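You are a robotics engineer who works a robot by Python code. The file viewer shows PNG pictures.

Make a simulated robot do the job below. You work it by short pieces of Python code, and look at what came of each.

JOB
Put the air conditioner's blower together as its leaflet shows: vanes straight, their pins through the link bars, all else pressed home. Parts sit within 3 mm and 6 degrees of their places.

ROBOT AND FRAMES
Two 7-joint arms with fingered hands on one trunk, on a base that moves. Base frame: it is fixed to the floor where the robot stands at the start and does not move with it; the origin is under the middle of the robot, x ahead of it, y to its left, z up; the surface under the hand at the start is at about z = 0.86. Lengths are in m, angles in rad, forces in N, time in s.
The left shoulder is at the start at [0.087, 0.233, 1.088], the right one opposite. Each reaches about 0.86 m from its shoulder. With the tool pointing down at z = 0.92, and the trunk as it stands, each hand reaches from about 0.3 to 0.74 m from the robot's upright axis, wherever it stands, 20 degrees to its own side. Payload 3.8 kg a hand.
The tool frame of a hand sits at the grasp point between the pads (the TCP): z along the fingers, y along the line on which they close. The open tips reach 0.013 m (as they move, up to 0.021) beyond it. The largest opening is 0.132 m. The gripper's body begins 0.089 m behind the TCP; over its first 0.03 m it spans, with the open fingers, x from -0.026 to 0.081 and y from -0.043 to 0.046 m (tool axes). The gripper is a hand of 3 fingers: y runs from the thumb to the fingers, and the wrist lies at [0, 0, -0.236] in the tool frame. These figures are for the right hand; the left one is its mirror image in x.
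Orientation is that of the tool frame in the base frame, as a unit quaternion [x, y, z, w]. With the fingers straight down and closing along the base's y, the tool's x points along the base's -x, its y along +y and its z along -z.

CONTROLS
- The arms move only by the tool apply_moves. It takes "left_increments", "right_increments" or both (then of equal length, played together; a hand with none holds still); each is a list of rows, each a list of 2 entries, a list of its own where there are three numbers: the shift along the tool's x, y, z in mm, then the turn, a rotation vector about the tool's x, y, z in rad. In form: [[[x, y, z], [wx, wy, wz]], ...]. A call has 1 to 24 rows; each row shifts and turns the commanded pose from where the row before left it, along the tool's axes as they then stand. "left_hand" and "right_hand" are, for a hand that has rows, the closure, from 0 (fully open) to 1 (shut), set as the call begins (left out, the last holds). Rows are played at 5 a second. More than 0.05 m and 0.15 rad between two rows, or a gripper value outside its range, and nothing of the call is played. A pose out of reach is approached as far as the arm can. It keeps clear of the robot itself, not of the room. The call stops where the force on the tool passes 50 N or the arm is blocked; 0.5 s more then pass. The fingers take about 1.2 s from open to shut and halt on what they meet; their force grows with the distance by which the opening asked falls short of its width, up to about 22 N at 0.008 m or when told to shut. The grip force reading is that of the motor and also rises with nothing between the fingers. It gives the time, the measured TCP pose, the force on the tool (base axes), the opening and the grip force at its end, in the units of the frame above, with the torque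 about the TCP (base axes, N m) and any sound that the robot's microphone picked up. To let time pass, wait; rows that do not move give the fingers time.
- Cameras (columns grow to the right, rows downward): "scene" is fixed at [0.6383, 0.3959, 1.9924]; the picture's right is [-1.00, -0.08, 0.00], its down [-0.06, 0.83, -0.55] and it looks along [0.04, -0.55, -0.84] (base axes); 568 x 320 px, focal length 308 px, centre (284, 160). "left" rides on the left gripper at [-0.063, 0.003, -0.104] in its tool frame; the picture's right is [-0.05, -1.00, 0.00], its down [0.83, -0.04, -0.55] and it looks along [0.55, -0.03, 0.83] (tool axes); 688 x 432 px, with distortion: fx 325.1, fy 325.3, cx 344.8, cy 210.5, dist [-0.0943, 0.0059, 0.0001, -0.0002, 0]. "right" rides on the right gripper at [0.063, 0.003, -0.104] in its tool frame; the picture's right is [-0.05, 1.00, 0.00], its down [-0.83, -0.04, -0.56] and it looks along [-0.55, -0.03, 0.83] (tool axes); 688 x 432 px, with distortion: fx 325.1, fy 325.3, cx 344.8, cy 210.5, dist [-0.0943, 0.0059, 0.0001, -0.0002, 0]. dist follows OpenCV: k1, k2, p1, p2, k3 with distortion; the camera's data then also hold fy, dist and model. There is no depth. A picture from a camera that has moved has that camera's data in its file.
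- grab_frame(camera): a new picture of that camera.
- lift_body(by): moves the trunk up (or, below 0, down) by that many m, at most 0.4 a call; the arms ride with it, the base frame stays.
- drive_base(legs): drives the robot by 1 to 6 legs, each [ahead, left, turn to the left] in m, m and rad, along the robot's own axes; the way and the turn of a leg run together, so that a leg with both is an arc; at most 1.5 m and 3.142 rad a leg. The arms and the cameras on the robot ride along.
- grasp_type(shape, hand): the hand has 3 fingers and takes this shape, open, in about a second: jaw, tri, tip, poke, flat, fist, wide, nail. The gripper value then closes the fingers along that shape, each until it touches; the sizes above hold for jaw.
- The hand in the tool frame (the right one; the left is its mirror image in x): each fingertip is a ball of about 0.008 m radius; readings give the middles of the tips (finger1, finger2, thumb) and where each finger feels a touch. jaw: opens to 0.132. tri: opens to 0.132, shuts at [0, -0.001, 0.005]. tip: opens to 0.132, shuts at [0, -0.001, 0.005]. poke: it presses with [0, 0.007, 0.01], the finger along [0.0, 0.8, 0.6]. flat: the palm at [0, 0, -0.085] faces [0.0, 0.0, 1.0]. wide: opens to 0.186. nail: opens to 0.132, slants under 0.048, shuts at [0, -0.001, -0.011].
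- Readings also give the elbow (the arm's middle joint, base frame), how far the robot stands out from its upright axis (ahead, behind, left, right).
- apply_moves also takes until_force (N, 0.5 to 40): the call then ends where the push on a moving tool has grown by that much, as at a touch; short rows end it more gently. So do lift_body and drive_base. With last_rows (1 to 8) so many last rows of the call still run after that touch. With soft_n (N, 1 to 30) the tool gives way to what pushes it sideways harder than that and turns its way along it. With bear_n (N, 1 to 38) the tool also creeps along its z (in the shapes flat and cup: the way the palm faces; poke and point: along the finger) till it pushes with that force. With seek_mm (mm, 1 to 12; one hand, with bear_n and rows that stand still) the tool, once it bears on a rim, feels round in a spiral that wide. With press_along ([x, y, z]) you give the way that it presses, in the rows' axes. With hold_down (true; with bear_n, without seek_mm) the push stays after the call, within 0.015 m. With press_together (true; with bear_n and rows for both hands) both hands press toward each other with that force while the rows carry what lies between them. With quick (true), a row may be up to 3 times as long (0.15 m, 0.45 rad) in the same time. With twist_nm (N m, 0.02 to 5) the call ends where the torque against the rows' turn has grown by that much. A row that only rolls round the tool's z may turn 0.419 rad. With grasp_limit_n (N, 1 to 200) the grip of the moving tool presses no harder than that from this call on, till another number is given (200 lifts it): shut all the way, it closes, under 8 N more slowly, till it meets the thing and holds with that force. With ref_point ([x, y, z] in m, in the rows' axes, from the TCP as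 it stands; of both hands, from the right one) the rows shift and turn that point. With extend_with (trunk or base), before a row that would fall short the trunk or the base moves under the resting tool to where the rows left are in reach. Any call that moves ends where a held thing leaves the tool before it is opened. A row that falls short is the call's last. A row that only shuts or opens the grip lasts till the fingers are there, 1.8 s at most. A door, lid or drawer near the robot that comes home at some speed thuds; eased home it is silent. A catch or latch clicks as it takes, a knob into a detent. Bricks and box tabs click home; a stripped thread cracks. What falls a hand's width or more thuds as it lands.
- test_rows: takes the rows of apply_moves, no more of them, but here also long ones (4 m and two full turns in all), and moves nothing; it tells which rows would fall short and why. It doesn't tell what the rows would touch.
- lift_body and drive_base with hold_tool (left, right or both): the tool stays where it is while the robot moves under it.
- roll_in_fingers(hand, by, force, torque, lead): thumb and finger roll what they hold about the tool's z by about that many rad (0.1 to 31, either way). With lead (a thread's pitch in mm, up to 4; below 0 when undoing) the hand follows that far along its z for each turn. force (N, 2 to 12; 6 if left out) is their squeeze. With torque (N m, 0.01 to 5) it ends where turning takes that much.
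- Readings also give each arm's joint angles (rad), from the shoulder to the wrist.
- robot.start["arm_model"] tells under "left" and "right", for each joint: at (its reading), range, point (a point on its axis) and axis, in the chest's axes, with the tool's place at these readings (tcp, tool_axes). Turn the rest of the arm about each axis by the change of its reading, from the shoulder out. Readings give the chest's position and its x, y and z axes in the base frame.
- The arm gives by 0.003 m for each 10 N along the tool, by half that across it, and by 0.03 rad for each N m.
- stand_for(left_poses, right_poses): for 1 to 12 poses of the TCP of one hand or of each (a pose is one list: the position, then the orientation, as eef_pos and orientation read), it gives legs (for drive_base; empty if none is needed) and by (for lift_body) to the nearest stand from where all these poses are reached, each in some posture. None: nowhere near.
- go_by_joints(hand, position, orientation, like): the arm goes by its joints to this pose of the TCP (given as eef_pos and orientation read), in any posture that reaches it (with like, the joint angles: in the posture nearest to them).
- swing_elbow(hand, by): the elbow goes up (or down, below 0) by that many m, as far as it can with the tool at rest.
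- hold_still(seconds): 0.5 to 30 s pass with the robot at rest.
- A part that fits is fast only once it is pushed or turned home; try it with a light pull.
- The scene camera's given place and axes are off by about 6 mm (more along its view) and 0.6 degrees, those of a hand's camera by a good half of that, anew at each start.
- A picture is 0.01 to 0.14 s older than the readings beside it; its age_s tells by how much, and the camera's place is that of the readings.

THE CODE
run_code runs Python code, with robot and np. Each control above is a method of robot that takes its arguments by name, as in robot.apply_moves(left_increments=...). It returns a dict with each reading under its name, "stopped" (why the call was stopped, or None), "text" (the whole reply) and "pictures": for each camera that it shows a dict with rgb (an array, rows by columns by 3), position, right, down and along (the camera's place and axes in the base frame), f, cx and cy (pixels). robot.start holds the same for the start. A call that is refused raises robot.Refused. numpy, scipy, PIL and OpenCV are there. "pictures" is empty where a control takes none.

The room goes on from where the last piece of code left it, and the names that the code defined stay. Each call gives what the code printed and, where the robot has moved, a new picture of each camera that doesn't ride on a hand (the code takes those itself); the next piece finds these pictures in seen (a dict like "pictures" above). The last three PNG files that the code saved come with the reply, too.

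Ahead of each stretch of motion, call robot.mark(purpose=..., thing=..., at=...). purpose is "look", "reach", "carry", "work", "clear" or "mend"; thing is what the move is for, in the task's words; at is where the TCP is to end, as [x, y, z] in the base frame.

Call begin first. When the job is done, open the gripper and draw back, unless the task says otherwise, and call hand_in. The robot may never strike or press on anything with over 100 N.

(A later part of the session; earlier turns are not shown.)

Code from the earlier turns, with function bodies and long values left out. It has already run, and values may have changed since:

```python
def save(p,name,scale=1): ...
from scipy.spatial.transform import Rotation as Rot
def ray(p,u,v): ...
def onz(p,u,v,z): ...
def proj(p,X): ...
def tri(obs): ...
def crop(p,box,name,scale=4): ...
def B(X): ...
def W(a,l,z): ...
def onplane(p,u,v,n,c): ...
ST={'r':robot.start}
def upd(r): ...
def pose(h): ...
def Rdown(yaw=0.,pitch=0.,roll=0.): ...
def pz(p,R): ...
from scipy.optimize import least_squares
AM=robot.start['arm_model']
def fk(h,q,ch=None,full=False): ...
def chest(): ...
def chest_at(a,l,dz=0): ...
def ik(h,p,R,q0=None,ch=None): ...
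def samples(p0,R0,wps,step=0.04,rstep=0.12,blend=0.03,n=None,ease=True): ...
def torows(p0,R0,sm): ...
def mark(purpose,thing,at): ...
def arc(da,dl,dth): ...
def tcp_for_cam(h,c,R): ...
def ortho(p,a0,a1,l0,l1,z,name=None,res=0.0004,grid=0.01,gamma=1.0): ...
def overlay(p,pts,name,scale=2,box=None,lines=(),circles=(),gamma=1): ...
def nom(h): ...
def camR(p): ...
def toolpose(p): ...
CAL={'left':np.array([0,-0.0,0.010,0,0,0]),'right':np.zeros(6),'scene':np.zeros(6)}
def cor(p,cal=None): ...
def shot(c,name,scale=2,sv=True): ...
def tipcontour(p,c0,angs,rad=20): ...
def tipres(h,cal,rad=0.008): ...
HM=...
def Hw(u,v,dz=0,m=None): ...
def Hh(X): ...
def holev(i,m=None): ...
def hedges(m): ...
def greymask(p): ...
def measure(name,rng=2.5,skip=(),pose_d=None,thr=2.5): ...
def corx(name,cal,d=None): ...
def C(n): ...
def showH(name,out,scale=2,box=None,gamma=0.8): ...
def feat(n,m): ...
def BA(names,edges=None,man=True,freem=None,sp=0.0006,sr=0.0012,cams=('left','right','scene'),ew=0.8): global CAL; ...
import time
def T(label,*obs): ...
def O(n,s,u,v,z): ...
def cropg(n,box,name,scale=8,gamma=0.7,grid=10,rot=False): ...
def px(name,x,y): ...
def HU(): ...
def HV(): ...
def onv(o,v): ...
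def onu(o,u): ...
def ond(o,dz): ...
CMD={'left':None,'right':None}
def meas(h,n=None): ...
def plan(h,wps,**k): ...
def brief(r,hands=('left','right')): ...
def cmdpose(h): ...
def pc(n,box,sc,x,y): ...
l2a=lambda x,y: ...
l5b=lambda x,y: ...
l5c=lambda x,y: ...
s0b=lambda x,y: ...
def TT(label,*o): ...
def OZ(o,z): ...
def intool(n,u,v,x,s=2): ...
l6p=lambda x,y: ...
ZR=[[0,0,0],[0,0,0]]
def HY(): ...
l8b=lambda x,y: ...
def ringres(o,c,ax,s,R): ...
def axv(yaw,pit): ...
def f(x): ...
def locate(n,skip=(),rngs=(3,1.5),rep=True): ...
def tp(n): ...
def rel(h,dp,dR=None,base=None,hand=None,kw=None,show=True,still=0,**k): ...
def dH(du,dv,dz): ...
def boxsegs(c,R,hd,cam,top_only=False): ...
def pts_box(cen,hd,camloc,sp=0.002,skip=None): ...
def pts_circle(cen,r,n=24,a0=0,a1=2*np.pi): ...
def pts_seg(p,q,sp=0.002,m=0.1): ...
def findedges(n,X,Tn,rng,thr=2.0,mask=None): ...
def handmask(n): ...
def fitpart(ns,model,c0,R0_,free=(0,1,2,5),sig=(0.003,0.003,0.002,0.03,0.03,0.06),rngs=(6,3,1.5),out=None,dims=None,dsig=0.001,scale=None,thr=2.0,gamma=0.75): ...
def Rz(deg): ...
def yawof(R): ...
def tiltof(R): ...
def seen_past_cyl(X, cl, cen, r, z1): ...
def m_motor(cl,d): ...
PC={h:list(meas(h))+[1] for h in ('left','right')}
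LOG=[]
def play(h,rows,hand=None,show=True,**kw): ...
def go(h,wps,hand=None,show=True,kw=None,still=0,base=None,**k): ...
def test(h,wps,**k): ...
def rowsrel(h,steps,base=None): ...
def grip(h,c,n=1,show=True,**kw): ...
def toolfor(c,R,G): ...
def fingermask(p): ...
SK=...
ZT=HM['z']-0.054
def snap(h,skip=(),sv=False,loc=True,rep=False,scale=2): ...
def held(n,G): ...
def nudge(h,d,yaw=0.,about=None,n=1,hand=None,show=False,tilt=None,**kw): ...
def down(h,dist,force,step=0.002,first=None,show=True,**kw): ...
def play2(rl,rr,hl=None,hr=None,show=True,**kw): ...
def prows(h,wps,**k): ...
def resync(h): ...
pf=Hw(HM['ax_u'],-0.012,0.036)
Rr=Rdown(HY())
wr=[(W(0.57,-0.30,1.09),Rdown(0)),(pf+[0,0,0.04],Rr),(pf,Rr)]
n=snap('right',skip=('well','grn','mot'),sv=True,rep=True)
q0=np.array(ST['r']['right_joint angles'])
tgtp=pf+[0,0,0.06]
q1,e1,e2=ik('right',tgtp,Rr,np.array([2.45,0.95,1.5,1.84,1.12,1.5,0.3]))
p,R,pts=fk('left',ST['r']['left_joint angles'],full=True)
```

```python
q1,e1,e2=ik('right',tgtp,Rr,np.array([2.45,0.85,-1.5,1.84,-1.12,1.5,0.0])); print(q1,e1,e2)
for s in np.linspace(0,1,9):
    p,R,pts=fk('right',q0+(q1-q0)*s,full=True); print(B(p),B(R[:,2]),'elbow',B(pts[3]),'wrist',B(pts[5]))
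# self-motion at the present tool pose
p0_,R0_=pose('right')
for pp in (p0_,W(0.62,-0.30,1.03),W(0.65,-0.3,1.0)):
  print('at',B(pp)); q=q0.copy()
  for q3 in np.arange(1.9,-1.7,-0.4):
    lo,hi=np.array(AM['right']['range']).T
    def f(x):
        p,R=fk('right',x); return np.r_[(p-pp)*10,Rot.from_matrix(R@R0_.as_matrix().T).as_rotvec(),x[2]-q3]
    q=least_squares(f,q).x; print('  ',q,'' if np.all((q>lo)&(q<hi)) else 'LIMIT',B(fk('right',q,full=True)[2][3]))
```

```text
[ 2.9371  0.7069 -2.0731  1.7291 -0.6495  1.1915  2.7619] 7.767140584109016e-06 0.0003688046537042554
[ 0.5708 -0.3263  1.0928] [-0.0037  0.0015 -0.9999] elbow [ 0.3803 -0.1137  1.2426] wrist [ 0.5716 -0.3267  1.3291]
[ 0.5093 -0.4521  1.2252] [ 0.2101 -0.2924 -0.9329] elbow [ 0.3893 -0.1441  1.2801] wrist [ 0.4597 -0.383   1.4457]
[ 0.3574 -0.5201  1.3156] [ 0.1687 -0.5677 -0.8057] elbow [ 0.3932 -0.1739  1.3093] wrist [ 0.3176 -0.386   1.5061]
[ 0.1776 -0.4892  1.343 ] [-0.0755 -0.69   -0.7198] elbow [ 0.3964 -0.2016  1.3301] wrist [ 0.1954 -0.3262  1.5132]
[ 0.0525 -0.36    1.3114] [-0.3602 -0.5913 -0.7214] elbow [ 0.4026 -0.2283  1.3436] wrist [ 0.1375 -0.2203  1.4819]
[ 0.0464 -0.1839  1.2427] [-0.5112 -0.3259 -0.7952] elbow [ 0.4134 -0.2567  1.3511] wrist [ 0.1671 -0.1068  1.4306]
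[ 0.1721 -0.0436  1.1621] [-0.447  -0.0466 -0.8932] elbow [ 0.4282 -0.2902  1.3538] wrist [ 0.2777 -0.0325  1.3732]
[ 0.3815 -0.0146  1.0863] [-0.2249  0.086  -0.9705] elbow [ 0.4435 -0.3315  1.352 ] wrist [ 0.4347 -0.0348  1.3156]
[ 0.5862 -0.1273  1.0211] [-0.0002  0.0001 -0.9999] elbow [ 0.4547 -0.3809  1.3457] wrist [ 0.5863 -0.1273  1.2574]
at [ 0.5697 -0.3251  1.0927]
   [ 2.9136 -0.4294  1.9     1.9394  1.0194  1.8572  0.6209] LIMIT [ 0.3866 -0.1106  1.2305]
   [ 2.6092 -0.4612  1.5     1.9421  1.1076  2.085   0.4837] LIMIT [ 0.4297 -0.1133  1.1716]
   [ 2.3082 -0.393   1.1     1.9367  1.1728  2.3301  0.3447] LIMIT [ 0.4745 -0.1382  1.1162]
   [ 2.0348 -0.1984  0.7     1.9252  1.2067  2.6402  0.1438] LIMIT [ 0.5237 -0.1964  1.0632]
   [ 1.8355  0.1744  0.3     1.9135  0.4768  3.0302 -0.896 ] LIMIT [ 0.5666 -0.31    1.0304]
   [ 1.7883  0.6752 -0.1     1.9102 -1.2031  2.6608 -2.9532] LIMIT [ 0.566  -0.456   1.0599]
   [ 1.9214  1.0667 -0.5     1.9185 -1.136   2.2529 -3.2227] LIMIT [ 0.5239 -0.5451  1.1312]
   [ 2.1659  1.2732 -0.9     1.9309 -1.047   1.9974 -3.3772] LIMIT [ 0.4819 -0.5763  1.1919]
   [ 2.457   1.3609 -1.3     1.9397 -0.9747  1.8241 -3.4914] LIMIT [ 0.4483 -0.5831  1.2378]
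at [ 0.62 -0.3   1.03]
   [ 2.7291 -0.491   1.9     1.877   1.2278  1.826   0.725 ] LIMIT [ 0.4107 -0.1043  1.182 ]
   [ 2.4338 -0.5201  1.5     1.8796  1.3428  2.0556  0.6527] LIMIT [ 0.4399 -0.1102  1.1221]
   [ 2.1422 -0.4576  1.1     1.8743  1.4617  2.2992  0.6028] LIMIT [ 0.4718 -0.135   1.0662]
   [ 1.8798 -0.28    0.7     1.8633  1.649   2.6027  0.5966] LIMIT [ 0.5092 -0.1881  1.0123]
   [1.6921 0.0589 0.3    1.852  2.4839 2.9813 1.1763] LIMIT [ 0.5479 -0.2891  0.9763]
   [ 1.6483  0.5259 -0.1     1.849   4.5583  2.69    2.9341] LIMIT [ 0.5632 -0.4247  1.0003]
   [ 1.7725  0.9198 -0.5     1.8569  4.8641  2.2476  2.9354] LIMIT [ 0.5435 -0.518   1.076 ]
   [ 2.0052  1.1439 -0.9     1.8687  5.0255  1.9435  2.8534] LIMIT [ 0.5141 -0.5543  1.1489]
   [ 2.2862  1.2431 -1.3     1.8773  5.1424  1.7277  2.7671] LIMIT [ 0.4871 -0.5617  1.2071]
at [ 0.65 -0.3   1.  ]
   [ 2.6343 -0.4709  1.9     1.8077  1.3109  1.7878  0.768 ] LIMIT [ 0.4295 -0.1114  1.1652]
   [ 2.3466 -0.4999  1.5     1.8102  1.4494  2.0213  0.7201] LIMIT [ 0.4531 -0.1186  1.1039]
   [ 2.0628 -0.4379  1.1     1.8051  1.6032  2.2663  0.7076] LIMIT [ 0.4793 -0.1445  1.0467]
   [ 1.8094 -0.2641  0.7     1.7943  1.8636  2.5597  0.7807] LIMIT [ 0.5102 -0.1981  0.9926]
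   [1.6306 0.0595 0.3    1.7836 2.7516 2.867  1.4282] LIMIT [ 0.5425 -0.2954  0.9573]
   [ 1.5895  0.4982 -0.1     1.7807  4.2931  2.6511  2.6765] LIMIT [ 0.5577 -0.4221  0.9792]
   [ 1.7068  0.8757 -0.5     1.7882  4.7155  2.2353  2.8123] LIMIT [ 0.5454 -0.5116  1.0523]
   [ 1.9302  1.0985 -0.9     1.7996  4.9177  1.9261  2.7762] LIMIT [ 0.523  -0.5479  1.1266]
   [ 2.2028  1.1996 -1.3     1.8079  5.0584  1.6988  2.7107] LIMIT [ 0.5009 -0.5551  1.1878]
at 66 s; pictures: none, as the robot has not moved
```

```python
def qfix(h,pp,RR,q3,seed):
    def f(x):
        p,R=fk(h,x); return np.r_[(p-pp)*10,Rot.from_matrix(R@RR.as_matrix().T).as_rotvec(),x[2]-q3]
    return least_squares(f,seed).x
for yaw in (178,88):
  for q3 in (-1.1,-1.5):
    pp=pf+[0,0,0.08]; q1=qfix('right',pp,Rdown(yaw),q3,np.array([2.45,0.85,-1.5,1.84,-1.12,1.5,0.0 if yaw>100 else 1.5])); print(yaw,q1)
    for s in np.linspace(0,1,7)[1:]:
        p,R,pts=fk('right',q0+(q1-q0)*s,full=True); print('   ',B(p),B(R[:,2]),'elbow',B(pts[3]),'wrist',B(pts[5]))
```

```text
178 [ 2.2744  0.7217 -1.1     1.6946 -1.2191  1.8232  0.028 ]
    [ 0.4782 -0.4608  1.1954] [-0.0731 -0.2492 -0.9656] elbow [ 0.4223 -0.1578  1.2671] wrist [ 0.4955 -0.4019  1.4236]
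    [ 0.3234 -0.4862  1.2757] [-0.3268 -0.3206 -0.889 ] elbow [ 0.4593 -0.2046  1.2769] wrist [ 0.4007 -0.4105  1.4857]
    [ 0.2091 -0.3744  1.3183] [-0.5512 -0.1313 -0.8239] elbow [ 0.4921 -0.2519  1.2728] wrist [ 0.3394 -0.3434  1.513 ]
    [ 0.2287 -0.1943  1.2983] [-0.5296  0.1653 -0.8319] elbow [ 0.5211 -0.3004  1.2562] wrist [ 0.3539 -0.2333  1.4949]
    [ 0.3871 -0.0778  1.1985] [-0.2655  0.2682 -0.926 ] elbow [ 0.5442 -0.3531  1.2286] wrist [ 0.4499 -0.1412  1.4174]
    [ 0.5862 -0.1273  1.0411] [ 0.     -0.     -0.9999] elbow [ 0.5564 -0.4127  1.1932] wrist [ 0.5862 -0.1273  1.2774]
178 [ 2.5584  0.7978 -1.5     1.6997 -1.0034  1.5517 -0.1063]
    [ 0.4741 -0.4743  1.2216] [ 0.0511 -0.3026 -0.9517] elbow [ 0.411  -0.1595  1.2801] wrist [ 0.462  -0.4028  1.4465]
    [ 0.2881 -0.5039  1.3021] [-0.1752 -0.4562 -0.8724] elbow [ 0.436  -0.2066  1.3029] wrist [ 0.3295 -0.3961  1.5083]
    [ 0.1425 -0.3758  1.3223] [-0.4549 -0.3106 -0.8346] elbow [ 0.4592 -0.2529  1.3117] wrist [ 0.25   -0.3024  1.5195]
    [ 0.1593 -0.1711  1.2803] [-0.5025  0.012  -0.8644] elbow [ 0.4832 -0.3007  1.3076] wrist [ 0.278  -0.174   1.4846]
    [ 0.3485 -0.0491  1.1797] [-0.2674  0.1877 -0.9451] elbow [ 0.5056 -0.3549  1.2922] wrist [ 0.4117 -0.0935  1.403 ]
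    [ 0.5862 -0.1273  1.0411] [ 0.     -0.     -0.9999] elbow [ 0.5195 -0.4187  1.2672] wrist [ 0.5862 -0.1273  1.2774]
88 [ 2.2744  0.7215 -1.1     1.6944 -1.2192  1.8232  1.5989]
    [ 0.4782 -0.4608  1.1954] [-0.0731 -0.2492 -0.9656] elbow [ 0.4223 -0.1578  1.2671] wrist [ 0.4955 -0.4019  1.4236]
    [ 0.3235 -0.4862  1.2757] [-0.3268 -0.3207 -0.889 ] elbow [ 0.4593 -0.2046  1.2769] wrist [ 0.4007 -0.4104  1.4858]
    [ 0.2091 -0.3744  1.3183] [-0.5513 -0.1314 -0.8238] elbow [ 0.4921 -0.2518  1.2728] wrist [ 0.3394 -0.3434  1.5131]
    [ 0.2288 -0.1943  1.2983] [-0.5297  0.1652 -0.8319] elbow [ 0.5211 -0.3003  1.2561] wrist [ 0.3539 -0.2333  1.4949]
    [ 0.3871 -0.0778  1.1985] [-0.2656  0.2682 -0.926 ] elbow [ 0.5442 -0.3531  1.2286] wrist [ 0.4499 -0.1411  1.4174]
    [ 0.5862 -0.1273  1.0411] [ 0.      0.     -0.9999] elbow [ 0.5564 -0.4127  1.1932] wrist [ 0.5862 -0.1273  1.2774]
88 [ 2.5584  0.7976 -1.5     1.6996 -1.0033  1.5517  1.4645]
    [ 0.4741 -0.4742  1.2216] [ 0.0511 -0.3027 -0.9517] elbow [ 0.411  -0.1595  1.2801] wrist [ 0.462  -0.4027  1.4465]
    [ 0.2881 -0.5039  1.3021] [-0.1752 -0.4563 -0.8724] elbow [ 0.436  -0.2066  1.3029] wrist [ 0.3295 -0.3961  1.5083]
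    [ 0.1425 -0.3758  1.3223] [-0.4549 -0.3107 -0.8345] elbow [ 0.4592 -0.2529  1.3117] wrist [ 0.25   -0.3024  1.5195]
    [ 0.1593 -0.1711  1.2803] [-0.5026  0.012  -0.8643] elbow [ 0.4832 -0.3007  1.3076] wrist [ 0.278  -0.1739  1.4846]
    [ 0.3485 -0.0491  1.1797] [-0.2675  0.1877 -0.945 ] elbow [ 0.5056 -0.3549  1.2921] wrist [ 0.4117 -0.0935  1.403 ]
    [ 0.5862 -0.1273  1.0411] [ 0.      0.     -0.9999] elbow [ 0.5195 -0.4186  1.2672] wrist [ 0.5862 -0.1273  1.2774]
at 66 s; pictures: none, as the robot has not moved
```

```python
Rr=Rdown(90+HY()); pp=W(0.60,-0.20,1.12)
q1=qfix('right',pp,Rr,-1.3,np.array([2.45,0.85,-1.5,1.84,-1.12,1.5,1.5])); print(q1)
mark('mend','fan wheel',pp)
try:
    r=upd(robot.go_by_joints(hand='right',position=[float(x) for x in pp],orientation=[float(x) for x in Rr.as_quat()],like=[float(x) for x in q1]))
    PC['right']=[pp,Rr,3]; CMD['right']=(pp,Rr); brief(r); print(r['text'][-300:])
    n=snap('right',skip=('well',),sv=True,rep=True)
except robot.Refused as e: print('refused',e)
```

```text
[ 2.5238  0.9547 -1.3     1.6235 -1.0011  1.8309  1.3641]
refused it found no way there; nothing moved
at 66 s; pictures: scene
```

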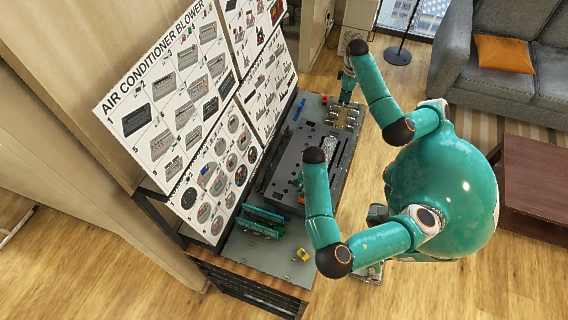

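```python
from scipy.optimize import minimize
lo,hi=np.array(AM['right']['range']).T; CH=chest()
pp=pf+[0,0,0.09]
def pathpts(qa,qb,n=9):
    out=[]
    for s in np.linspace(0,1,n):
        p,R,pts=fk('right',qa+(qb-qa)*s,CH,full=True); out.append(np.r_[B(p),B(pts[3]),B(pts[5]),B(R[:,2])])
    return np.array(out)
def dev(T):
    a,b=T[0,:3],T[-1,:3]; d=b-a; t=np.clip((T[:,:3]-a)@d/(d@d+1e-9),0,1); return np.linalg.norm(T[:,:3]-a-t[:,None]*d,axis=1)
def cost(qm,q1):
    c=0
    for qa,qb in ((q0,qm),(qm,q1)):
        T=pathpts(qa,qb,7); c+=np.linalg.norm(np.diff(T[:,:3],axis=0),axis=1).sum()+0.03*np.sum((qb-qa)**2)
        pen=lambda x:300*np.sum(np.maximum(x,0)**2)
        c+=pen(dev(T)-0.12)+pen(min(T[0,2],T[-1,2])-0.02-T[:,2])+pen(1.04-T[:,2])+pen(1.09-T[:,5])+pen(T[:,0]-0.76)+pen(T[:,1]+0.11)+pen(T[:,7]+0.11)+pen(0.45-T[:,0])
    return c
best=[]
for q3 in (-1.0,-1.3):
    q1=qfix('right',pp,Rr,q3,np.array([2.45,0.85,-1.5,1.84,-1.12,1.5,1.5]))
    s=minimize(cost,np.array([2.1,0.2,0.3,1.3,0,1.6,1.0]),args=(q1,),bounds=list(zip(lo+.1,hi-.1)),method='L-BFGS-B',options=dict(maxiter=40)); best.append((s.fun,s.x,q1)); print(s.fun,s.x,q1)
_,qm,q1=min(best,key=lambda x:x[0])
for qa,qb in ((q0,qm),(qm,q1)):
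    T=pathpts(qa,qb,7); print(np.round(np.c_[T,dev(T)],3))
```

```text
1.646389489412311 [1.7621 0.9724 0.0419 0.8261 0.4858 1.9071 1.1357] [ 2.2295  0.6847 -1.      1.6727 -1.2579  1.9097  1.6201]
1.7972810658912182 [ 1.6448  1.2022 -0.2019  0.785   0.6617  1.9071  1.0898] [ 2.4345  0.7743 -1.3     1.6784 -1.0948  1.6936  1.5284]
[[ 0.571 -0.326  1.093  0.38  -0.114  1.243  0.572 -0.327  1.329 -0.004  0.001 -1.     0.   ]
 [ 0.587 -0.438  1.145  0.451 -0.171  1.251  0.589 -0.404  1.379 -0.009 -0.146 -0.989  0.055]
 [ 0.56  -0.548  1.198  0.51  -0.241  1.236  0.597 -0.464  1.416 -0.157 -0.355 -0.921  0.101]
 [ 0.509 -0.618  1.262  0.55  -0.318  1.204  0.616 -0.497  1.434 -0.45  -0.513 -0.73   0.126]
 [ 0.475 -0.632  1.333  0.567 -0.397  1.163  0.66  -0.514  1.422 -0.781 -0.497 -0.377  0.117]
 [ 0.492 -0.603  1.384  0.559 -0.474  1.122  0.72  -0.545  1.363 -0.966 -0.244  0.086  0.077]
 [ 0.561 -0.57   1.381  0.529 -0.544  1.089  0.761 -0.615  1.263 -0.846  0.19   0.498  0.   ]]
[[ 0.561 -0.57   1.381  0.529 -0.544  1.089  0.761 -0.615  1.263 -0.846  0.19   0.498  0.   ]
 [ 0.562 -0.427  1.378  0.541 -0.521  1.102  0.763 -0.527  1.303 -0.848  0.422  0.32   0.083]
 [ 0.554 -0.303  1.334  0.551 -0.498  1.116  0.75  -0.434  1.33  -0.83   0.557  0.017  0.123]
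 [ 0.545 -0.211  1.261  0.557 -0.475  1.131  0.723 -0.343  1.343 -0.754  0.558 -0.345  0.123]
 [ 0.545 -0.156  1.178  0.561 -0.451  1.147  0.685 -0.258  1.34  -0.59   0.432 -0.683  0.092]
 [ 0.559 -0.132  1.104  0.563 -0.428  1.163  0.638 -0.185  1.321 -0.33   0.222 -0.917  0.047]
 [ 0.586 -0.127  1.051  0.562 -0.405  1.18   0.586 -0.127  1.287  0.     0.    -1.     0.   ]]
at 66 s; pictures: none, as the robot has not moved
```

```python
best=[]
for yaw,seed7 in ((HY(),-0.1),):
  for q3 in (-1.1,-1.4):
    q1=qfix('right',pp,Rdown(yaw),q3,np.array([2.45,0.85,-1.5,1.84,2.0,-1.5,seed7]))
    T=pathpts(q0,q1,7); print(q1); print(np.round(np.c_[T,dev(T)],3))
    s=minimize(cost,(q0+q1)/2,args=(q1,),bounds=list(zip(lo+.1,hi-.1)),method='L-BFGS-B',options=dict(maxiter=40)); best.append((s.fun,s.x,q1)); print(s.fun,s.x,q1)
_,qm,q1=min(best,key=lambda x:x[0])
for qa,qb in ((q0,qm),(qm,q1)):
    T=pathpts(qa,qb,7); print(np.round(np.c_[T,dev(T)],3))
```

```text
[ 2.2961  0.7225 -1.1     1.675   1.9393 -1.8336  0.0211]
[[ 0.571 -0.326  1.093  0.38  -0.114  1.243  0.572 -0.327  1.329 -0.004  0.001 -1.     0.   ]
 [ 0.615 -0.548  1.284  0.421 -0.158  1.268  0.495 -0.401  1.425  0.508 -0.621 -0.597  0.296]
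 [ 0.425 -0.638  1.544  0.458 -0.204  1.279  0.399 -0.41   1.488  0.108 -0.966  0.237  0.567]
 [ 0.199 -0.421  1.691  0.49  -0.252  1.276  0.337 -0.343  1.516 -0.584 -0.331  0.741  0.711]
 [ 0.214 -0.067  1.595  0.518 -0.3    1.26   0.351 -0.233  1.499 -0.581  0.704  0.408  0.657]
 [ 0.434  0.064  1.307  0.541 -0.352  1.234  0.447 -0.141  1.424 -0.056  0.868 -0.494  0.354]
 [ 0.586 -0.127  1.051  0.554 -0.411  1.2    0.586 -0.127  1.287  0.     0.    -1.     0.   ]]
3.078252333943581 [ 1.3145  1.5037  0.3224  0.642   2.7623 -1.2364  0.3345] [ 2.2961  0.7225 -1.1     1.675   1.9393 -1.8336  0.0211]
[ 2.5053  0.7895 -1.4     1.6795  2.1006 -1.6291 -0.0781]
[[ 0.571 -0.326  1.093  0.38  -0.114  1.243  0.572 -0.327  1.329 -0.004  0.001 -1.     0.   ]
 [ 0.602 -0.546  1.308  0.413 -0.159  1.278  0.47  -0.403  1.442  0.557 -0.606 -0.568  0.309]
 [ 0.369 -0.628  1.566  0.441 -0.207  1.298  0.346 -0.4    1.506  0.097 -0.962  0.257  0.597]
 [ 0.109 -0.389  1.679  0.466 -0.254  1.305  0.27  -0.314  1.523 -0.679 -0.319  0.661  0.749]
 [ 0.139 -0.023  1.558  0.491 -0.302  1.299  0.293 -0.19   1.493 -0.654  0.706  0.273  0.683]
 [ 0.407  0.09   1.283  0.513 -0.356  1.282  0.418 -0.106  1.415 -0.048  0.829 -0.558  0.365]
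 [ 0.586 -0.127  1.051  0.527 -0.419  1.255  0.586 -0.127  1.287  0.     0.    -1.     0.   ]]
3.750915283883442 [ 1.2051  1.6075  0.2991  0.6247  2.7623 -1.2912  0.2842] [ 2.5053  0.7895 -1.4     1.6795  2.1006 -1.6291 -0.0781]
[[ 0.571 -0.326  1.093  0.38  -0.114  1.243  0.572 -0.327  1.329 -0.004  0.001 -1.     0.   ]
 [ 0.718 -0.533  1.152  0.478 -0.197  1.244  0.617 -0.442  1.346  0.427 -0.383 -0.819  0.125]
 [ 0.739 -0.754  1.275  0.547 -0.304  1.206  0.634 -0.554  1.345  0.445 -0.844 -0.299  0.124]
 [ 0.691 -0.856  1.426  0.567 -0.42   1.15   0.636 -0.645  1.335  0.232 -0.893  0.385  0.112]
 [ 0.68  -0.826  1.516  0.537 -0.529  1.101  0.635 -0.719  1.311  0.192 -0.451  0.872  0.143]
 [ 0.703 -0.766  1.489  0.47  -0.615  1.082  0.616 -0.795  1.271  0.366  0.12   0.923  0.097]
 [ 0.682 -0.748  1.397  0.39  -0.668  1.101  0.554 -0.874  1.243  0.542  0.532  0.65   0.   ]]
[[ 0.682 -0.748  1.397  0.39  -0.668  1.101  0.554 -0.874  1.243  0.542  0.532  0.65   0.   ]
 [ 0.745 -0.595  1.351  0.434 -0.643  1.092  0.641 -0.785  1.256  0.443  0.801  0.402  0.09 ]
 [ 0.761 -0.435  1.299  0.476 -0.609  1.095  0.706 -0.664  1.279  0.234  0.968  0.087  0.139]
 [ 0.734 -0.293  1.24   0.512 -0.566  1.11   0.735 -0.521  1.304 -0.005  0.962 -0.273  0.142]
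 [ 0.68  -0.191  1.173  0.539 -0.518  1.134  0.72  -0.371  1.321 -0.169  0.761 -0.627  0.108]
 [ 0.625 -0.138  1.106  0.553 -0.465  1.165  0.666 -0.234  1.318 -0.174  0.408 -0.896  0.054]
 [ 0.586 -0.127  1.051  0.554 -0.411  1.2    0.586 -0.127  1.287  0.     0.    -1.     0.   ]]
at 66 s; pictures: none, as the robot has not moved
```

```python
qm=np.array([1.7621,0.9724,0.0419,0.8261,0.4858,1.9071,1.1357]); q1=np.array([2.2295,0.6847,-1.,1.6727,-1.2579,1.9097,1.6201])
pm,Rm=fk('right',qm,CH); Rm=Rot.from_matrix(Rm); fl=lambda v:[float(x) for x in v]
mark('mend','fan wheel',pp)
try:
    r=upd(robot.go_by_joints(hand='right',position=fl(pm),orientation=fl(Rm.as_quat()),like=fl(qm))); CMD['right']=(pm,Rm); brief(r,('right',))
    r=upd(robot.go_by_joints(hand='right',position=fl(pp),orientation=fl(Rr.as_quat()),like=fl(q1)))
    PC['right']=[pp,Rr,3]; CMD['right']=(pp,Rr); brief(r)
    n=snap('right',skip=('well',),sv=True,rep=True)
except robot.Refused as e: print('refused',e)
```

```text
refused it found no way there; nothing moved
at 66 s; pictures: scene
```

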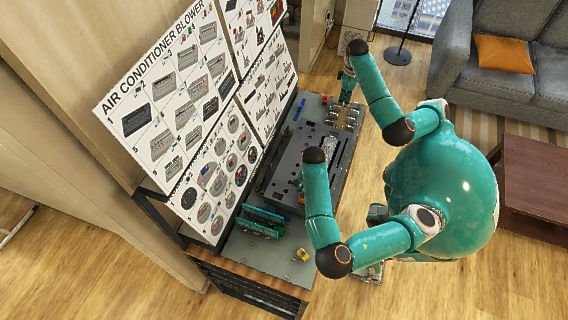

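```python
def jrows(h,qs,n_each):
    sm=[]
    for qa,qb,n_ in zip(qs[:-1],qs[1:],n_each):
        for s in np.linspace(0,1,n_+1)[1:]:
            p,R=fk(h,qa+(qb-qa)*s,CH); sm.append((p,Rot.from_matrix(R)))
    return sm
sm=jrows('right',[q0,qm,q1],[12,12]); rows=torows(*PC['right'][:2],sm)
print(max(np.linalg.norm(x[0]) for x in rows),max(np.linalg.norm(x[1]) for x in rows))
print(robot.test_rows(right_increments=rows)['text'])
```

```text
72.74713077422993 0.34152781821339667
every row is in reach
right fingertips at the last pose, as now bent (base frame): [[0.516, -0.288, 1.047], [0.524, -0.265, 1.047], [0.544, -0.284, 1.048]]
at 66 s; pictures: scene
```

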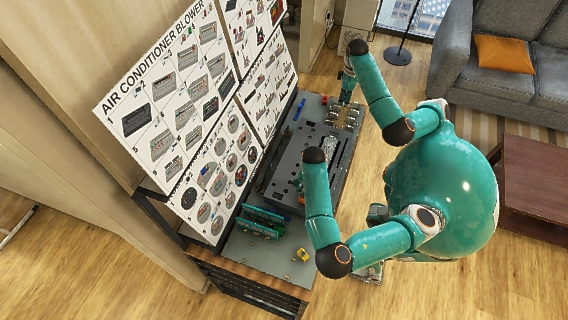

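```python
import itertools
pS,RS=PC['right'][:2]; cands=[]
for a,l,z,pit,rol,yaw in itertools.product((0.62,0.70,0.76),(-0.45,-0.6,-0.75),(1.1,1.25),(0,-45,45,80),(0,45,80,-45),(45,)):
    pv=W(a,l,z); Rv=Rdown(0,pit,rol)*Rot.from_euler('z',-np.radians(yaw))
    wr_=B(pv-Rv.apply([0,0,0.236]))
    if wr_[0]>0.8: continue
    reach=np.linalg.norm(pv-Rv.apply([0,0,0.236])-fk('right',q0,CH,True)[2][1])
    if reach>0.645: continue
    c=np.linalg.norm(pv-pS)+np.linalg.norm(pp-pv)+0.2*((Rv*RS.inv()).magnitude()+(Rr*Rv.inv()).magnitude())
    cands.append((c,(a,l,z,pit,rol,yaw),pv,Rv,reach))
cands.sort(key=lambda x:x[0]); print(len(cands)); t0=time.time(); ok=[]
for c,par,pv,Rv,reach in cands:
    rows=torows(pS,RS,samples(pS,RS,[(pv,Rv),(pp,Rr)],n=16,blend=0.02))
    txt=robot.test_rows(right_increments=rows)['text']
    if 'every row' in txt: print(round(c,2),par,round(reach,3)); ok.append((c,par,pv,Rv))
    if len(ok)>=6 or time.time()-t0>150: break
print(time.time()-t0,c)
```

```text
185
31.350890398025513 1.8450942683344769
at 66 s; pictures: scene
```

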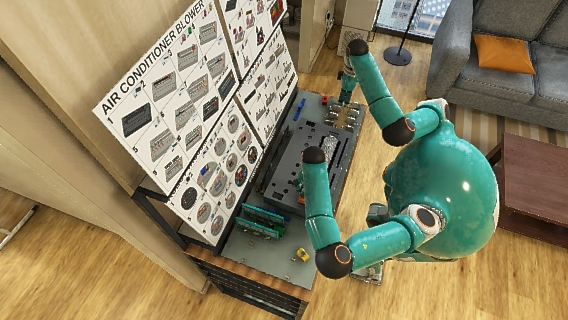

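```python
from scipy.interpolate import CubicSpline
def jpath(K,n=17):
    return CubicSpline(np.linspace(0,1,len(K)),K,bc_type='natural')(np.linspace(0,1,n))
def cost2(x,wrot):
    Q=jpath(np.vstack([q0,x.reshape(-1,7),q1]),13); F_=[fk('right',q,CH,True) for q in Q]
    p=B(np.array([f[0] for f in F_])); el=B(np.array([f[2][3] for f in F_])); wr=B(np.array([f[2][5] for f in F_]))
    rot=np.array([np.arccos(np.clip((np.trace(F_[i][1].T@F_[i+1][1])-1)/2,-1,1)) for i in range(len(F_)-1)])
    pen=lambda x:300*np.sum(np.maximum(x,0)**2); d=np.linalg.norm(np.diff(p,axis=0),axis=1)
    return 12*np.sum(d**2)+wrot*12*np.sum(rot**2)+0.002*12*np.sum(np.diff(Q,axis=0)**2)+pen(1.04-p[:,2])+pen(1.08-el[:,2])+pen(p[:,0]-0.78)+pen(wr[:,0]-0.79)+pen(p[:,1]+0.11)+pen(0.45-p[:,0])+0.1*pen(Q[1:]-hi+0.02)+0.1*pen(lo+0.02-Q[1:])+0.1*pen(0.45-Q[:,3])
res=[]
for wrot in (0.02,0.08):
    x0=np.array([q0+(qm-q0)*0.5,qm,qm+(q1-qm)*0.5]).ravel(); t0=time.time()
    s=minimize(cost2,x0,args=(wrot,),method='L-BFGS-B',options=dict(maxiter=45)); Q=jpath(np.vstack([q0,s.x.reshape(-1,7),q1]),25)
    sm=[(lambda f:(f[0],Rot.from_matrix(f[1])))(fk('right',q,CH)) for q in Q[1:]]; rows=torows(pS,RS,sm)
    print(wrot,s.fun,time.time()-t0,'len',sum(np.linalg.norm(x[0]) for x in rows),'rot',sum(np.linalg.norm(x[1]) for x in rows)); print(robot.test_rows(right_increments=rows)['text'][:200])
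    for q in Q[::4]:
        f=fk('right',q,CH,True); print('  ',np.round(q,2),B(f[0]),B(f[1][:,2]),B(f[2][3]))
    res.append((Q,sm))
rows=torows(pS,RS,jrows('right',[q0,qm,q1],[12,12])); print('orig len',sum(np.linalg.norm(x[0]) for x in rows),'rot',sum(np.linalg.norm(x[1]) for x in rows))
```

```text
0.02 1.128070241056613 3.4647483825683594 len 721.3202869349637 rot 5.202980456638994
every row is in reach
right fingertips at the last pose, as now bent (base frame): [[0.517, -0.288, 1.047], [0.524, -0.266, 1.047], [0.544, -0.285, 1.048]]
   [ 2.96 -0.41  1.97  1.93  1.    1.82  0.65] [ 0.5708 -0.3263  1.0928] [-0.0037  0.0015 -0.9999] [ 0.3803 -0.1137  1.2426]
   [ 2.48 -0.36  1.23  1.64  0.64  1.94  0.86] [ 0.5404 -0.4142  1.1933] [-0.2836 -0.5495 -0.7858] [ 0.4632 -0.1372  1.1623]
   [ 2.12 -0.13  0.62  1.45  0.29  2.    0.93] [ 0.4844 -0.3964  1.2895] [-0.7058 -0.6258 -0.3317] [ 0.5307 -0.2067  1.0974]
   [ 1.94  0.3   0.18  1.39 -0.04  1.99  0.86] [ 0.4496 -0.3197  1.321 ] [-0.9861 -0.0961 -0.1354] [ 0.5749 -0.3357  1.0767]
   [ 1.91  0.72 -0.2   1.47 -0.39  1.99  0.79] [ 0.4794 -0.245   1.256 ] [-0.8042  0.411  -0.4292] [ 0.5658 -0.4572  1.1016]
   [ 2.02  0.85 -0.58  1.58 -0.8   1.97  1.04] [ 0.5395 -0.1922  1.1492] [-0.4483  0.3618 -0.8173] [ 0.555  -0.4777  1.1393]
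   [ 2.23  0.68 -1.    1.67 -1.26  1.91  1.62] [ 0.5862 -0.1273  1.0511] [-0.0001 -0.     -0.9999] [ 0.5616 -0.4052  1.1799]
0.08 2.731474563276551 2.6562235355377197 len 729.7396549727936 rot 5.163731040806631
every row is in reach
right fingertips at the last pose, as now bent (base frame): [[0.516, -0.288, 1.047], [0.524, -0.266, 1.047], [0.544, -0.284, 1.048]]
   [ 2.96 -0.41  1.97  1.93  1.    1.82  0.65] [ 0.5708 -0.3263  1.0928] [-0.0037  0.0015 -0.9999] [ 0.3803 -0.1137  1.2426]
   [ 2.52 -0.36  1.29  1.71  0.59  1.94  0.84] [ 0.5194 -0.419   1.1843] [-0.3222 -0.4798 -0.816 ] [ 0.4587 -0.1363  1.1721]
   [ 2.15 -0.1   0.67  1.51  0.26  2.    0.88] [ 0.4644 -0.4096  1.2848] [-0.7316 -0.5495 -0.4033] [ 0.5334 -0.2122  1.108 ]
   [ 1.93  0.35  0.17  1.41 -0.04  1.99  0.79] [ 0.4477 -0.3272  1.3177] [-0.9861 -0.0581 -0.1558] [ 0.5763 -0.3499  1.0767]
   [ 1.92  0.74 -0.2   1.51 -0.4   1.99  0.81] [ 0.4724 -0.2461  1.2507] [-0.7795  0.4093 -0.4741] [ 0.5642 -0.4621  1.1046]
   [ 2.04  0.85 -0.58  1.62 -0.82  1.96  1.09] [ 0.5308 -0.1892  1.15  ] [-0.4037  0.3443 -0.8476] [ 0.5548 -0.4754  1.1445]
   [ 2.23  0.68 -1.    1.67 -1.26  1.91  1.62] [ 0.5862 -0.1273  1.0511] [-0.0001 -0.     -0.9999] [ 0.5616 -0.4052  1.1799]
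orig len 1216.8559142750926 rot 5.844146568596077
at 66 s; pictures: scene
```

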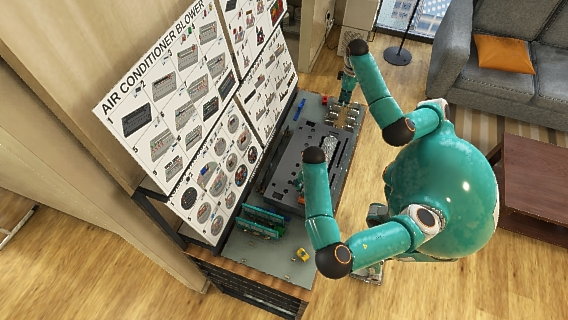

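```python
Q,sm=res[0]; sm=sm[:-1]+[(pp,Rr)]
rows=prows('right',sm,step=0.04,rstep=0.135,blend=0.01); print(len(rows),max(np.linalg.norm(x[1]) for x in rows))
mark('mend','fan wheel',pp)
h1=len(rows)//2
r=play('right',rows[:h1],hand=1.0)
if not r['stopped'] and 'out of reach' not in r['text']:
    txt=robot.test_rows(right_increments=rows[h1:])['text']; print(txt)
    if 'every row' in txt:
        r=play('right',rows[h1:]); n=snap('right',skip=('well',),sv=True,rep=True)
```

```text
41 0.13122431238091822
t=70.3 stopped=None
 right: B=[ 0.4486 -0.331   1.3229] H=[-0.1703 -0.2205  0.3978] ypr=[-89.53  51.53 -77.97] F=[-0.3  0.   0.3] M=[ 0.02 -0.03  0.01] w=0.0002 g=21.8 q=[ 2.03  0.02  0.55  1.41 -0.17  2.01  1.16]
   meas-cmd mm [-2.5 -1.7  1.4] deg [0.11 0.24 0.3 ]
 left_touch: [[-0.0088, 0.0201, 0.0037], [0.0071, 0.0289, 0.0157], [-0.0015, -0.0211, 0.0037]]
every row is in reach
right fingertips at the last pose, as now bent (base frame): [[0.524, -0.29, 1.049], [0.532, -0.268, 1.049], [0.532, -0.28, 1.051]]
t=74.9 stopped=None
 right: B=[ 0.5849 -0.1269  1.0521] H=[-0.0415 -0.0116  0.127 ] ypr=[88.   -0.21  0.3 ] F=[-0.2 -0.7  0.5] M=[-0.01  0.03 -0.02] w=0.0002 g=21.7 q=[ 2.35  0.75 -1.18  1.68 -1.15  1.78  1.56]
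   meas-cmd mm [1.  0.7 0.4] deg [-0.25  0.18 -0.06]
 left_touch: [[-0.0086, 0.0202, 0.0032], [0.0071, 0.0277, 0.0145], [-0.0008, -0.0209, 0.0047]]
r3 edges 123 med 0.11 corr vs mean reading mm [-0.6 -0.2 -1.1] mrad [-0.2  1.1  0.1]
at 75 s; pictures: scene, r3.png
```

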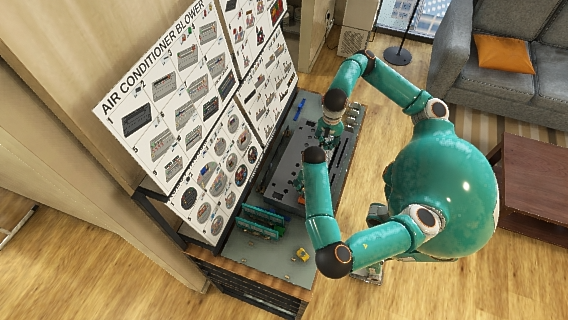

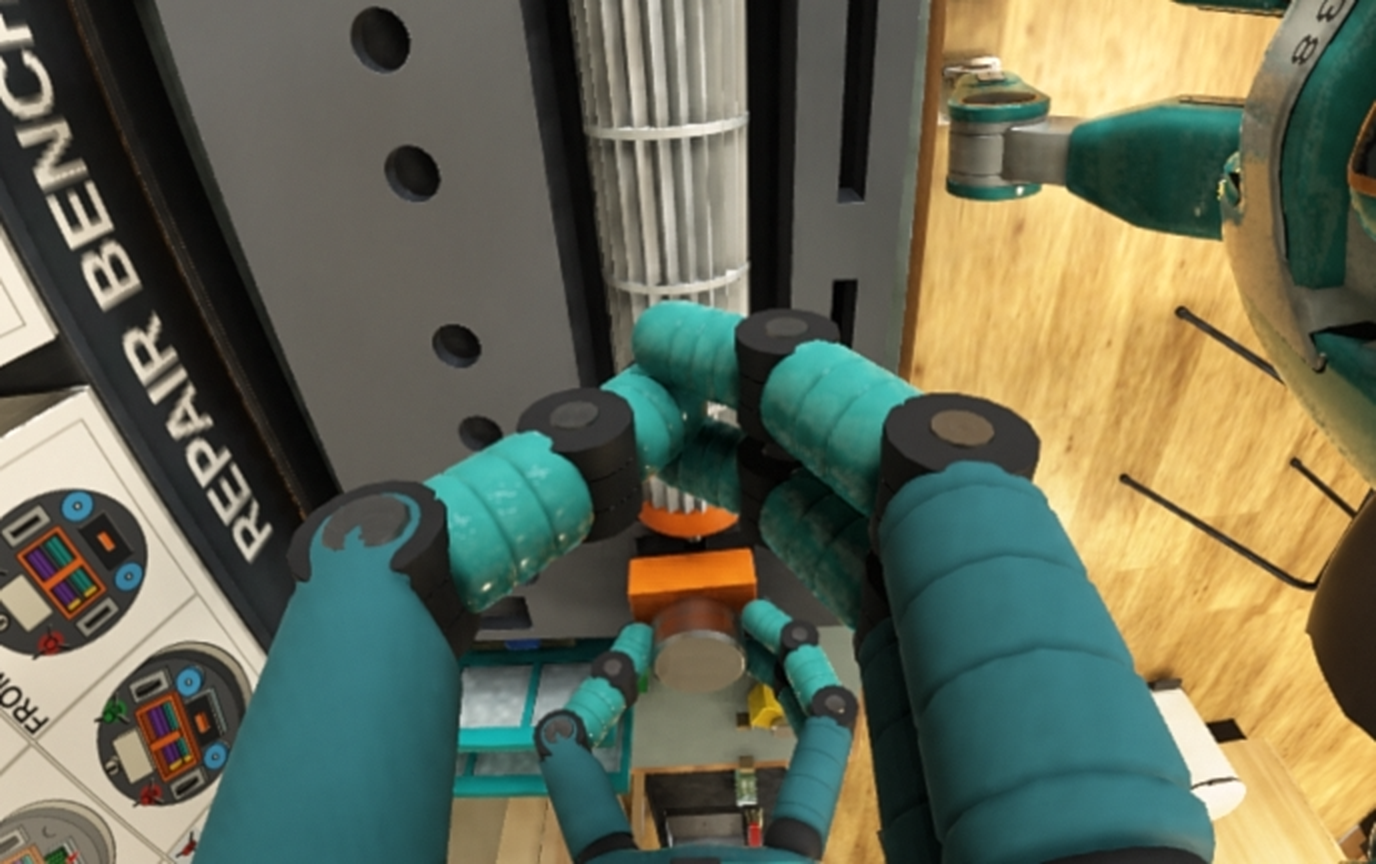

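```python
mark('work','fan wheel',Hw(HM['ax_u'],-0.012,0.028))
go('right',[(Hw(HM['ax_u'],-0.012,0.034),Rr)],step=0.025)
n0=snap('right',skip=('well',)); print(Hh(tp(n0)[0]))
r=play('right',[ZR]*12,bear_n=32)
n=snap('right',skip=('well',),sv=True); print(Hh(tp(n)[0]))
```

```text
t=76.4 stopped=None
 right: B=[ 0.5848 -0.1274  0.9598] H=[-0.0415 -0.0122  0.0347] ypr=[88.25 -0.04 -0.25] F=[-0.3  0.1 -0.7] M=[ 0.02  0.01 -0.05] w=0.0002 g=22.3 q=[ 2.2   0.75 -1.25  1.83 -1.3   1.63  1.62]
   meas-cmd mm [-1.4 -0.1  0.7] deg [-0.05 -0.25  0.34]
 left_touch: [[-0.0088, 0.0195, 0.0036], [0.0069, 0.0271, 0.0135], [-0.0008, -0.0206, 0.004]]
[-0.0413 -0.0132  0.0337]
t=78.9 stopped=None
 right: B=[ 0.5855 -0.1277  0.9539] H=[-0.0408 -0.0124  0.0288] ypr=[88.26  0.31 -0.94] F=[ 0.3 -1.6 31.5] M=[-0.07 -0.1   0.01] w=0.0002 g=21.6 q=[ 2.18  0.75 -1.26  1.84 -1.33  1.62  1.62]
   meas-cmd mm [-0.2 -0.3 -5.5] deg [ 0.29 -0.88  0.26]
 left_mean force: [0.08, -0.14, -2.6] | left_touch: [[-0.0088, 0.0188, 0.0039], [0.0067, 0.0268, 0.0143], [0.0001, -0.0208, 0.0044]] | right_mean force: [-0.01, -1.51, 25.67] | right_touch: [-, -, [0.0004, -0.0027, 0.0057]]
[-0.0409 -0.0125  0.0264]
at 79 s; pictures: scene, r5.png
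```

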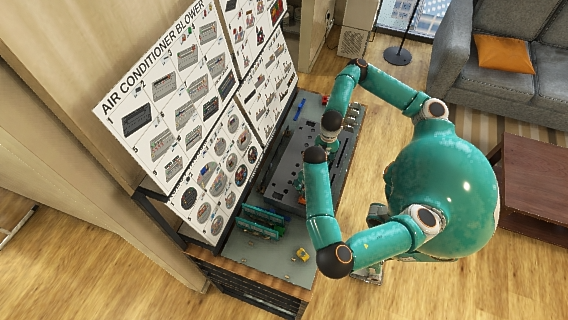

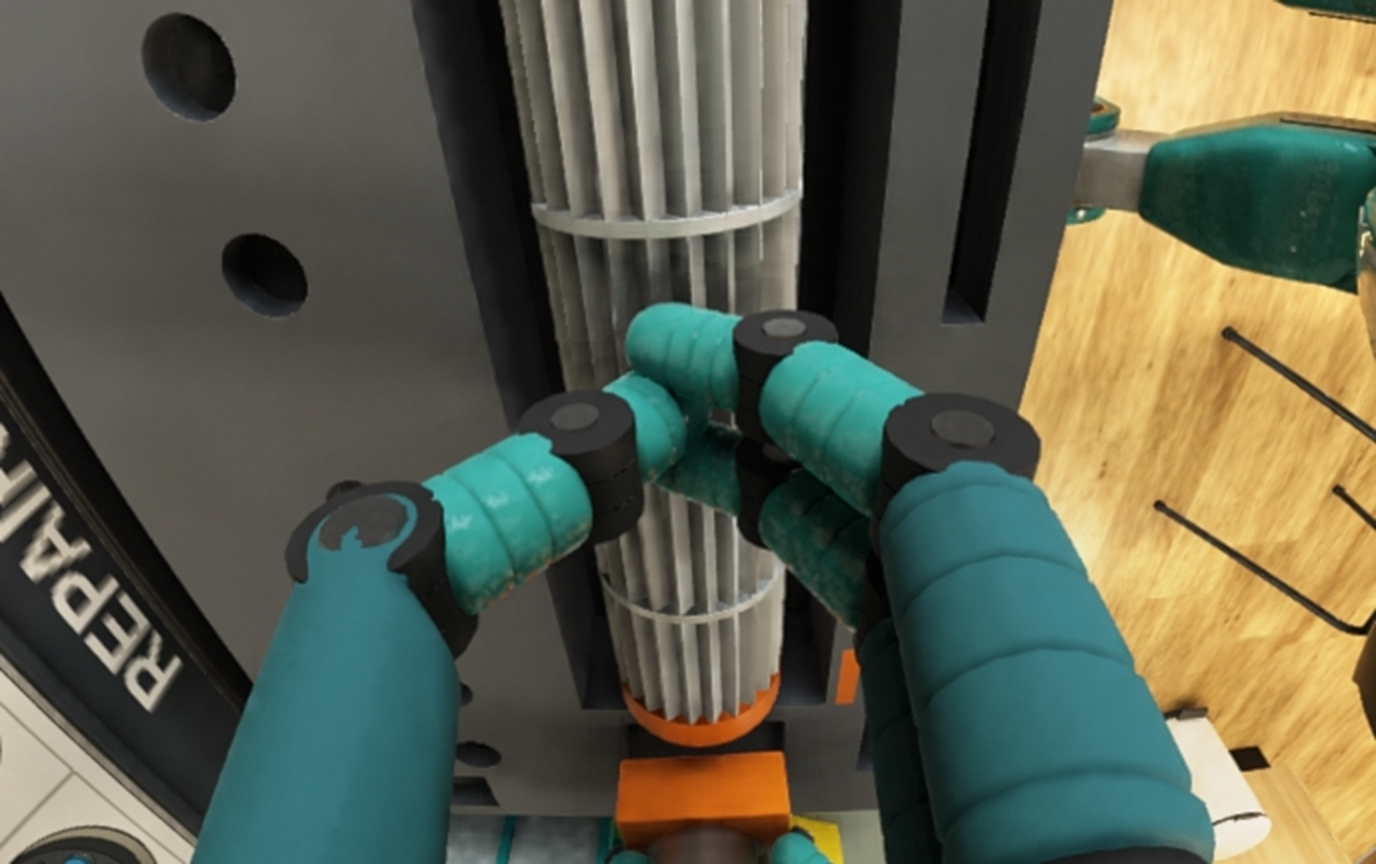

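```python
names=['l1','l2','l5','l8','l10','l16','l19','r0','r1','r2','r3','r4','s0']; SK.update(r2=('well','out'),r3=('well',),r4=('well',))
E={n:measure(n,1.5,skip=SK.get(n,())) for n in names}; BA(names,E,sp=0.0005,sr=0.001)
print({k:round(float(v),4) for k,v in HM.items()}); print(CAL)
def m_block(cl,d):
    hx,hy,h=d[:3]; return pts_box(np.array([0,0,h/2]),[hx,hy,h/2],cl,sp=0.0019)
cR,RR,dR_=fitpart(['r0','r1'],m_block,W(0.677,-0.505,ZT),Rz(100),free=(0,1,5),sig=(.004,.004,.002,.03,.03,.2),dims=[0.020,0.012,0.024],dsig=0.002,rngs=(3,2,1.5),out='a.png'); print(B(cR),yawof(RR))
n=snap('left',skip=('well','grn')); t,R=tp(n)
DM=[0.0279,0.0253,0.0207,0.0213,0.0419]
c,Rm_,_=fitpart([n],m_motor,t+R.apply([0,0.0005,0.0352]),Rz(HY()),free=(0,1,2,3,4,5),sig=(.002,.002,.002,.015,.015,.03),dims=DM,dsig=0.00002,rngs=(5,3,1.5),out='b.png')
print('motor',Hh(c),yawof(Rm_)-HY(),tiltof(Rm_)); G=(R.inv().apply(c-t),R.inv()*Rm_); print(G[0])
```

```text
l1 373 med|d| 0.11 pose corr mm/mrad [-0.1  0.4  0.4  0.7  0.4 -0.7]
l2 427 med|d| 0.11 pose corr mm/mrad [ 0.2 -0.3  0.2 -0.1 -0.3  0.7]
l5 205 med|d| 0.11 pose corr mm/mrad [-0.5  0.3 -0.   0.2  0.3 -1. ]
l8 139 med|d| 0.12 pose corr mm/mrad [ 0.5 -0.7  0.1 -0.2 -0.4  0.3]
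l10 149 med|d| 0.1 pose corr mm/mrad [-1.1 -0.5  0.2 -0.1 -0.3  0.5]
l16 122 med|d| 0.09 pose corr mm/mrad [ 0.7 -0.   0.1  0.2 -0.2 -0.4]
l19 196 med|d| 0.12 pose corr mm/mrad [ 0.3  0.  -0.4  0.4  0.3  1.1]
r0 235 med|d| 0.1 pose corr mm/mrad [-0.1  0.1  0.3  0.1 -0.3  0.5]
r1 95 med|d| 0.12 pose corr mm/mrad [ 0.4 -0.1  0.2  0.3 -0.6 -0.6]
r2 186 med|d| 0.14 pose corr mm/mrad [-0.2  0.3 -0.2 -0.1  0.5 -0.4]
r3 123 med|d| 0.1 pose corr mm/mrad [-0.  -0.1 -0.4  0.1  0.3 -0.3]
r4 70 med|d| 0.17 pose corr mm/mrad [-0.3  0.5 -0.4 -0.4  0.   0.4]
s0 429 med|d| 0.11 pose corr mm/mrad [0. 0. 0. 0. 0. 0.]
{'a': 0.6269, 'l': -0.1169, 'yaw': -0.0361, 'z': 0.9254, 'hu': 0.1201, 'hv': 0.2101, 'hole_u': 0.0479, 'hole_v0': 0.033, 'hole_p': 0.0421, 'hole_r': 0.0094, 'blk_u': 0.0699, 'blk_v': 0.1892, 'blk_du': 0.0208, 'blk_dv': 0.0128, 'flp_u': 0.1021, 'flp_v': 0.1502, 'flp_d': 0.0066, 'ax_u': -0.0402, 'mot_v': 0.1631, 'mot_du': 0.0288, 'mot_dv': 0.0259, 'well_du': 0.042, 'well_v1': 0.1277, 'well_v0': -0.1475, 'grn_v': -0.1671, 'grn_du': 0.0208, 'grn_dv': 0.0159, 'slt_u': -0.1022, 'slt_v': 0.0951, 'slt_du': 0.0047, 'slt_dv': 0.0808}
{'left': array([ 0.0031, -0.0002,  0.0108,  0.001 , -0.0027, -0.0011]), 'right': array([ 0.0025, -0.002 ,  0.0024,  0.0029,  0.003 ,  0.0058]), 'scene': array([ 0.0007,  0.0015,  0.0095, -0.0118,  0.0051, -0.0009])}
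fit: 265 pts, med 0.15px, inl 0.93; shift mm/mrad [ 0.5  1.7 62.2] dims [20.2 10.9 25. ]
[ 0.6752 -0.5048  0.8711] 103.56138219427446
fit: 98 pts, med 0.18px, inl 0.88; shift mm/mrad [  2.    1.1  -0.7  39.1 -12.7  41.6] dims [27.9 25.3 20.7 21.3 41.9]
motor [-0.0402  0.1631  0.0106] 2.3690764657526824 [ 2.2284 -0.7588]
[-0.0011 -0.0015  0.0359]
at 79 s; pictures: a.png, b.png
```

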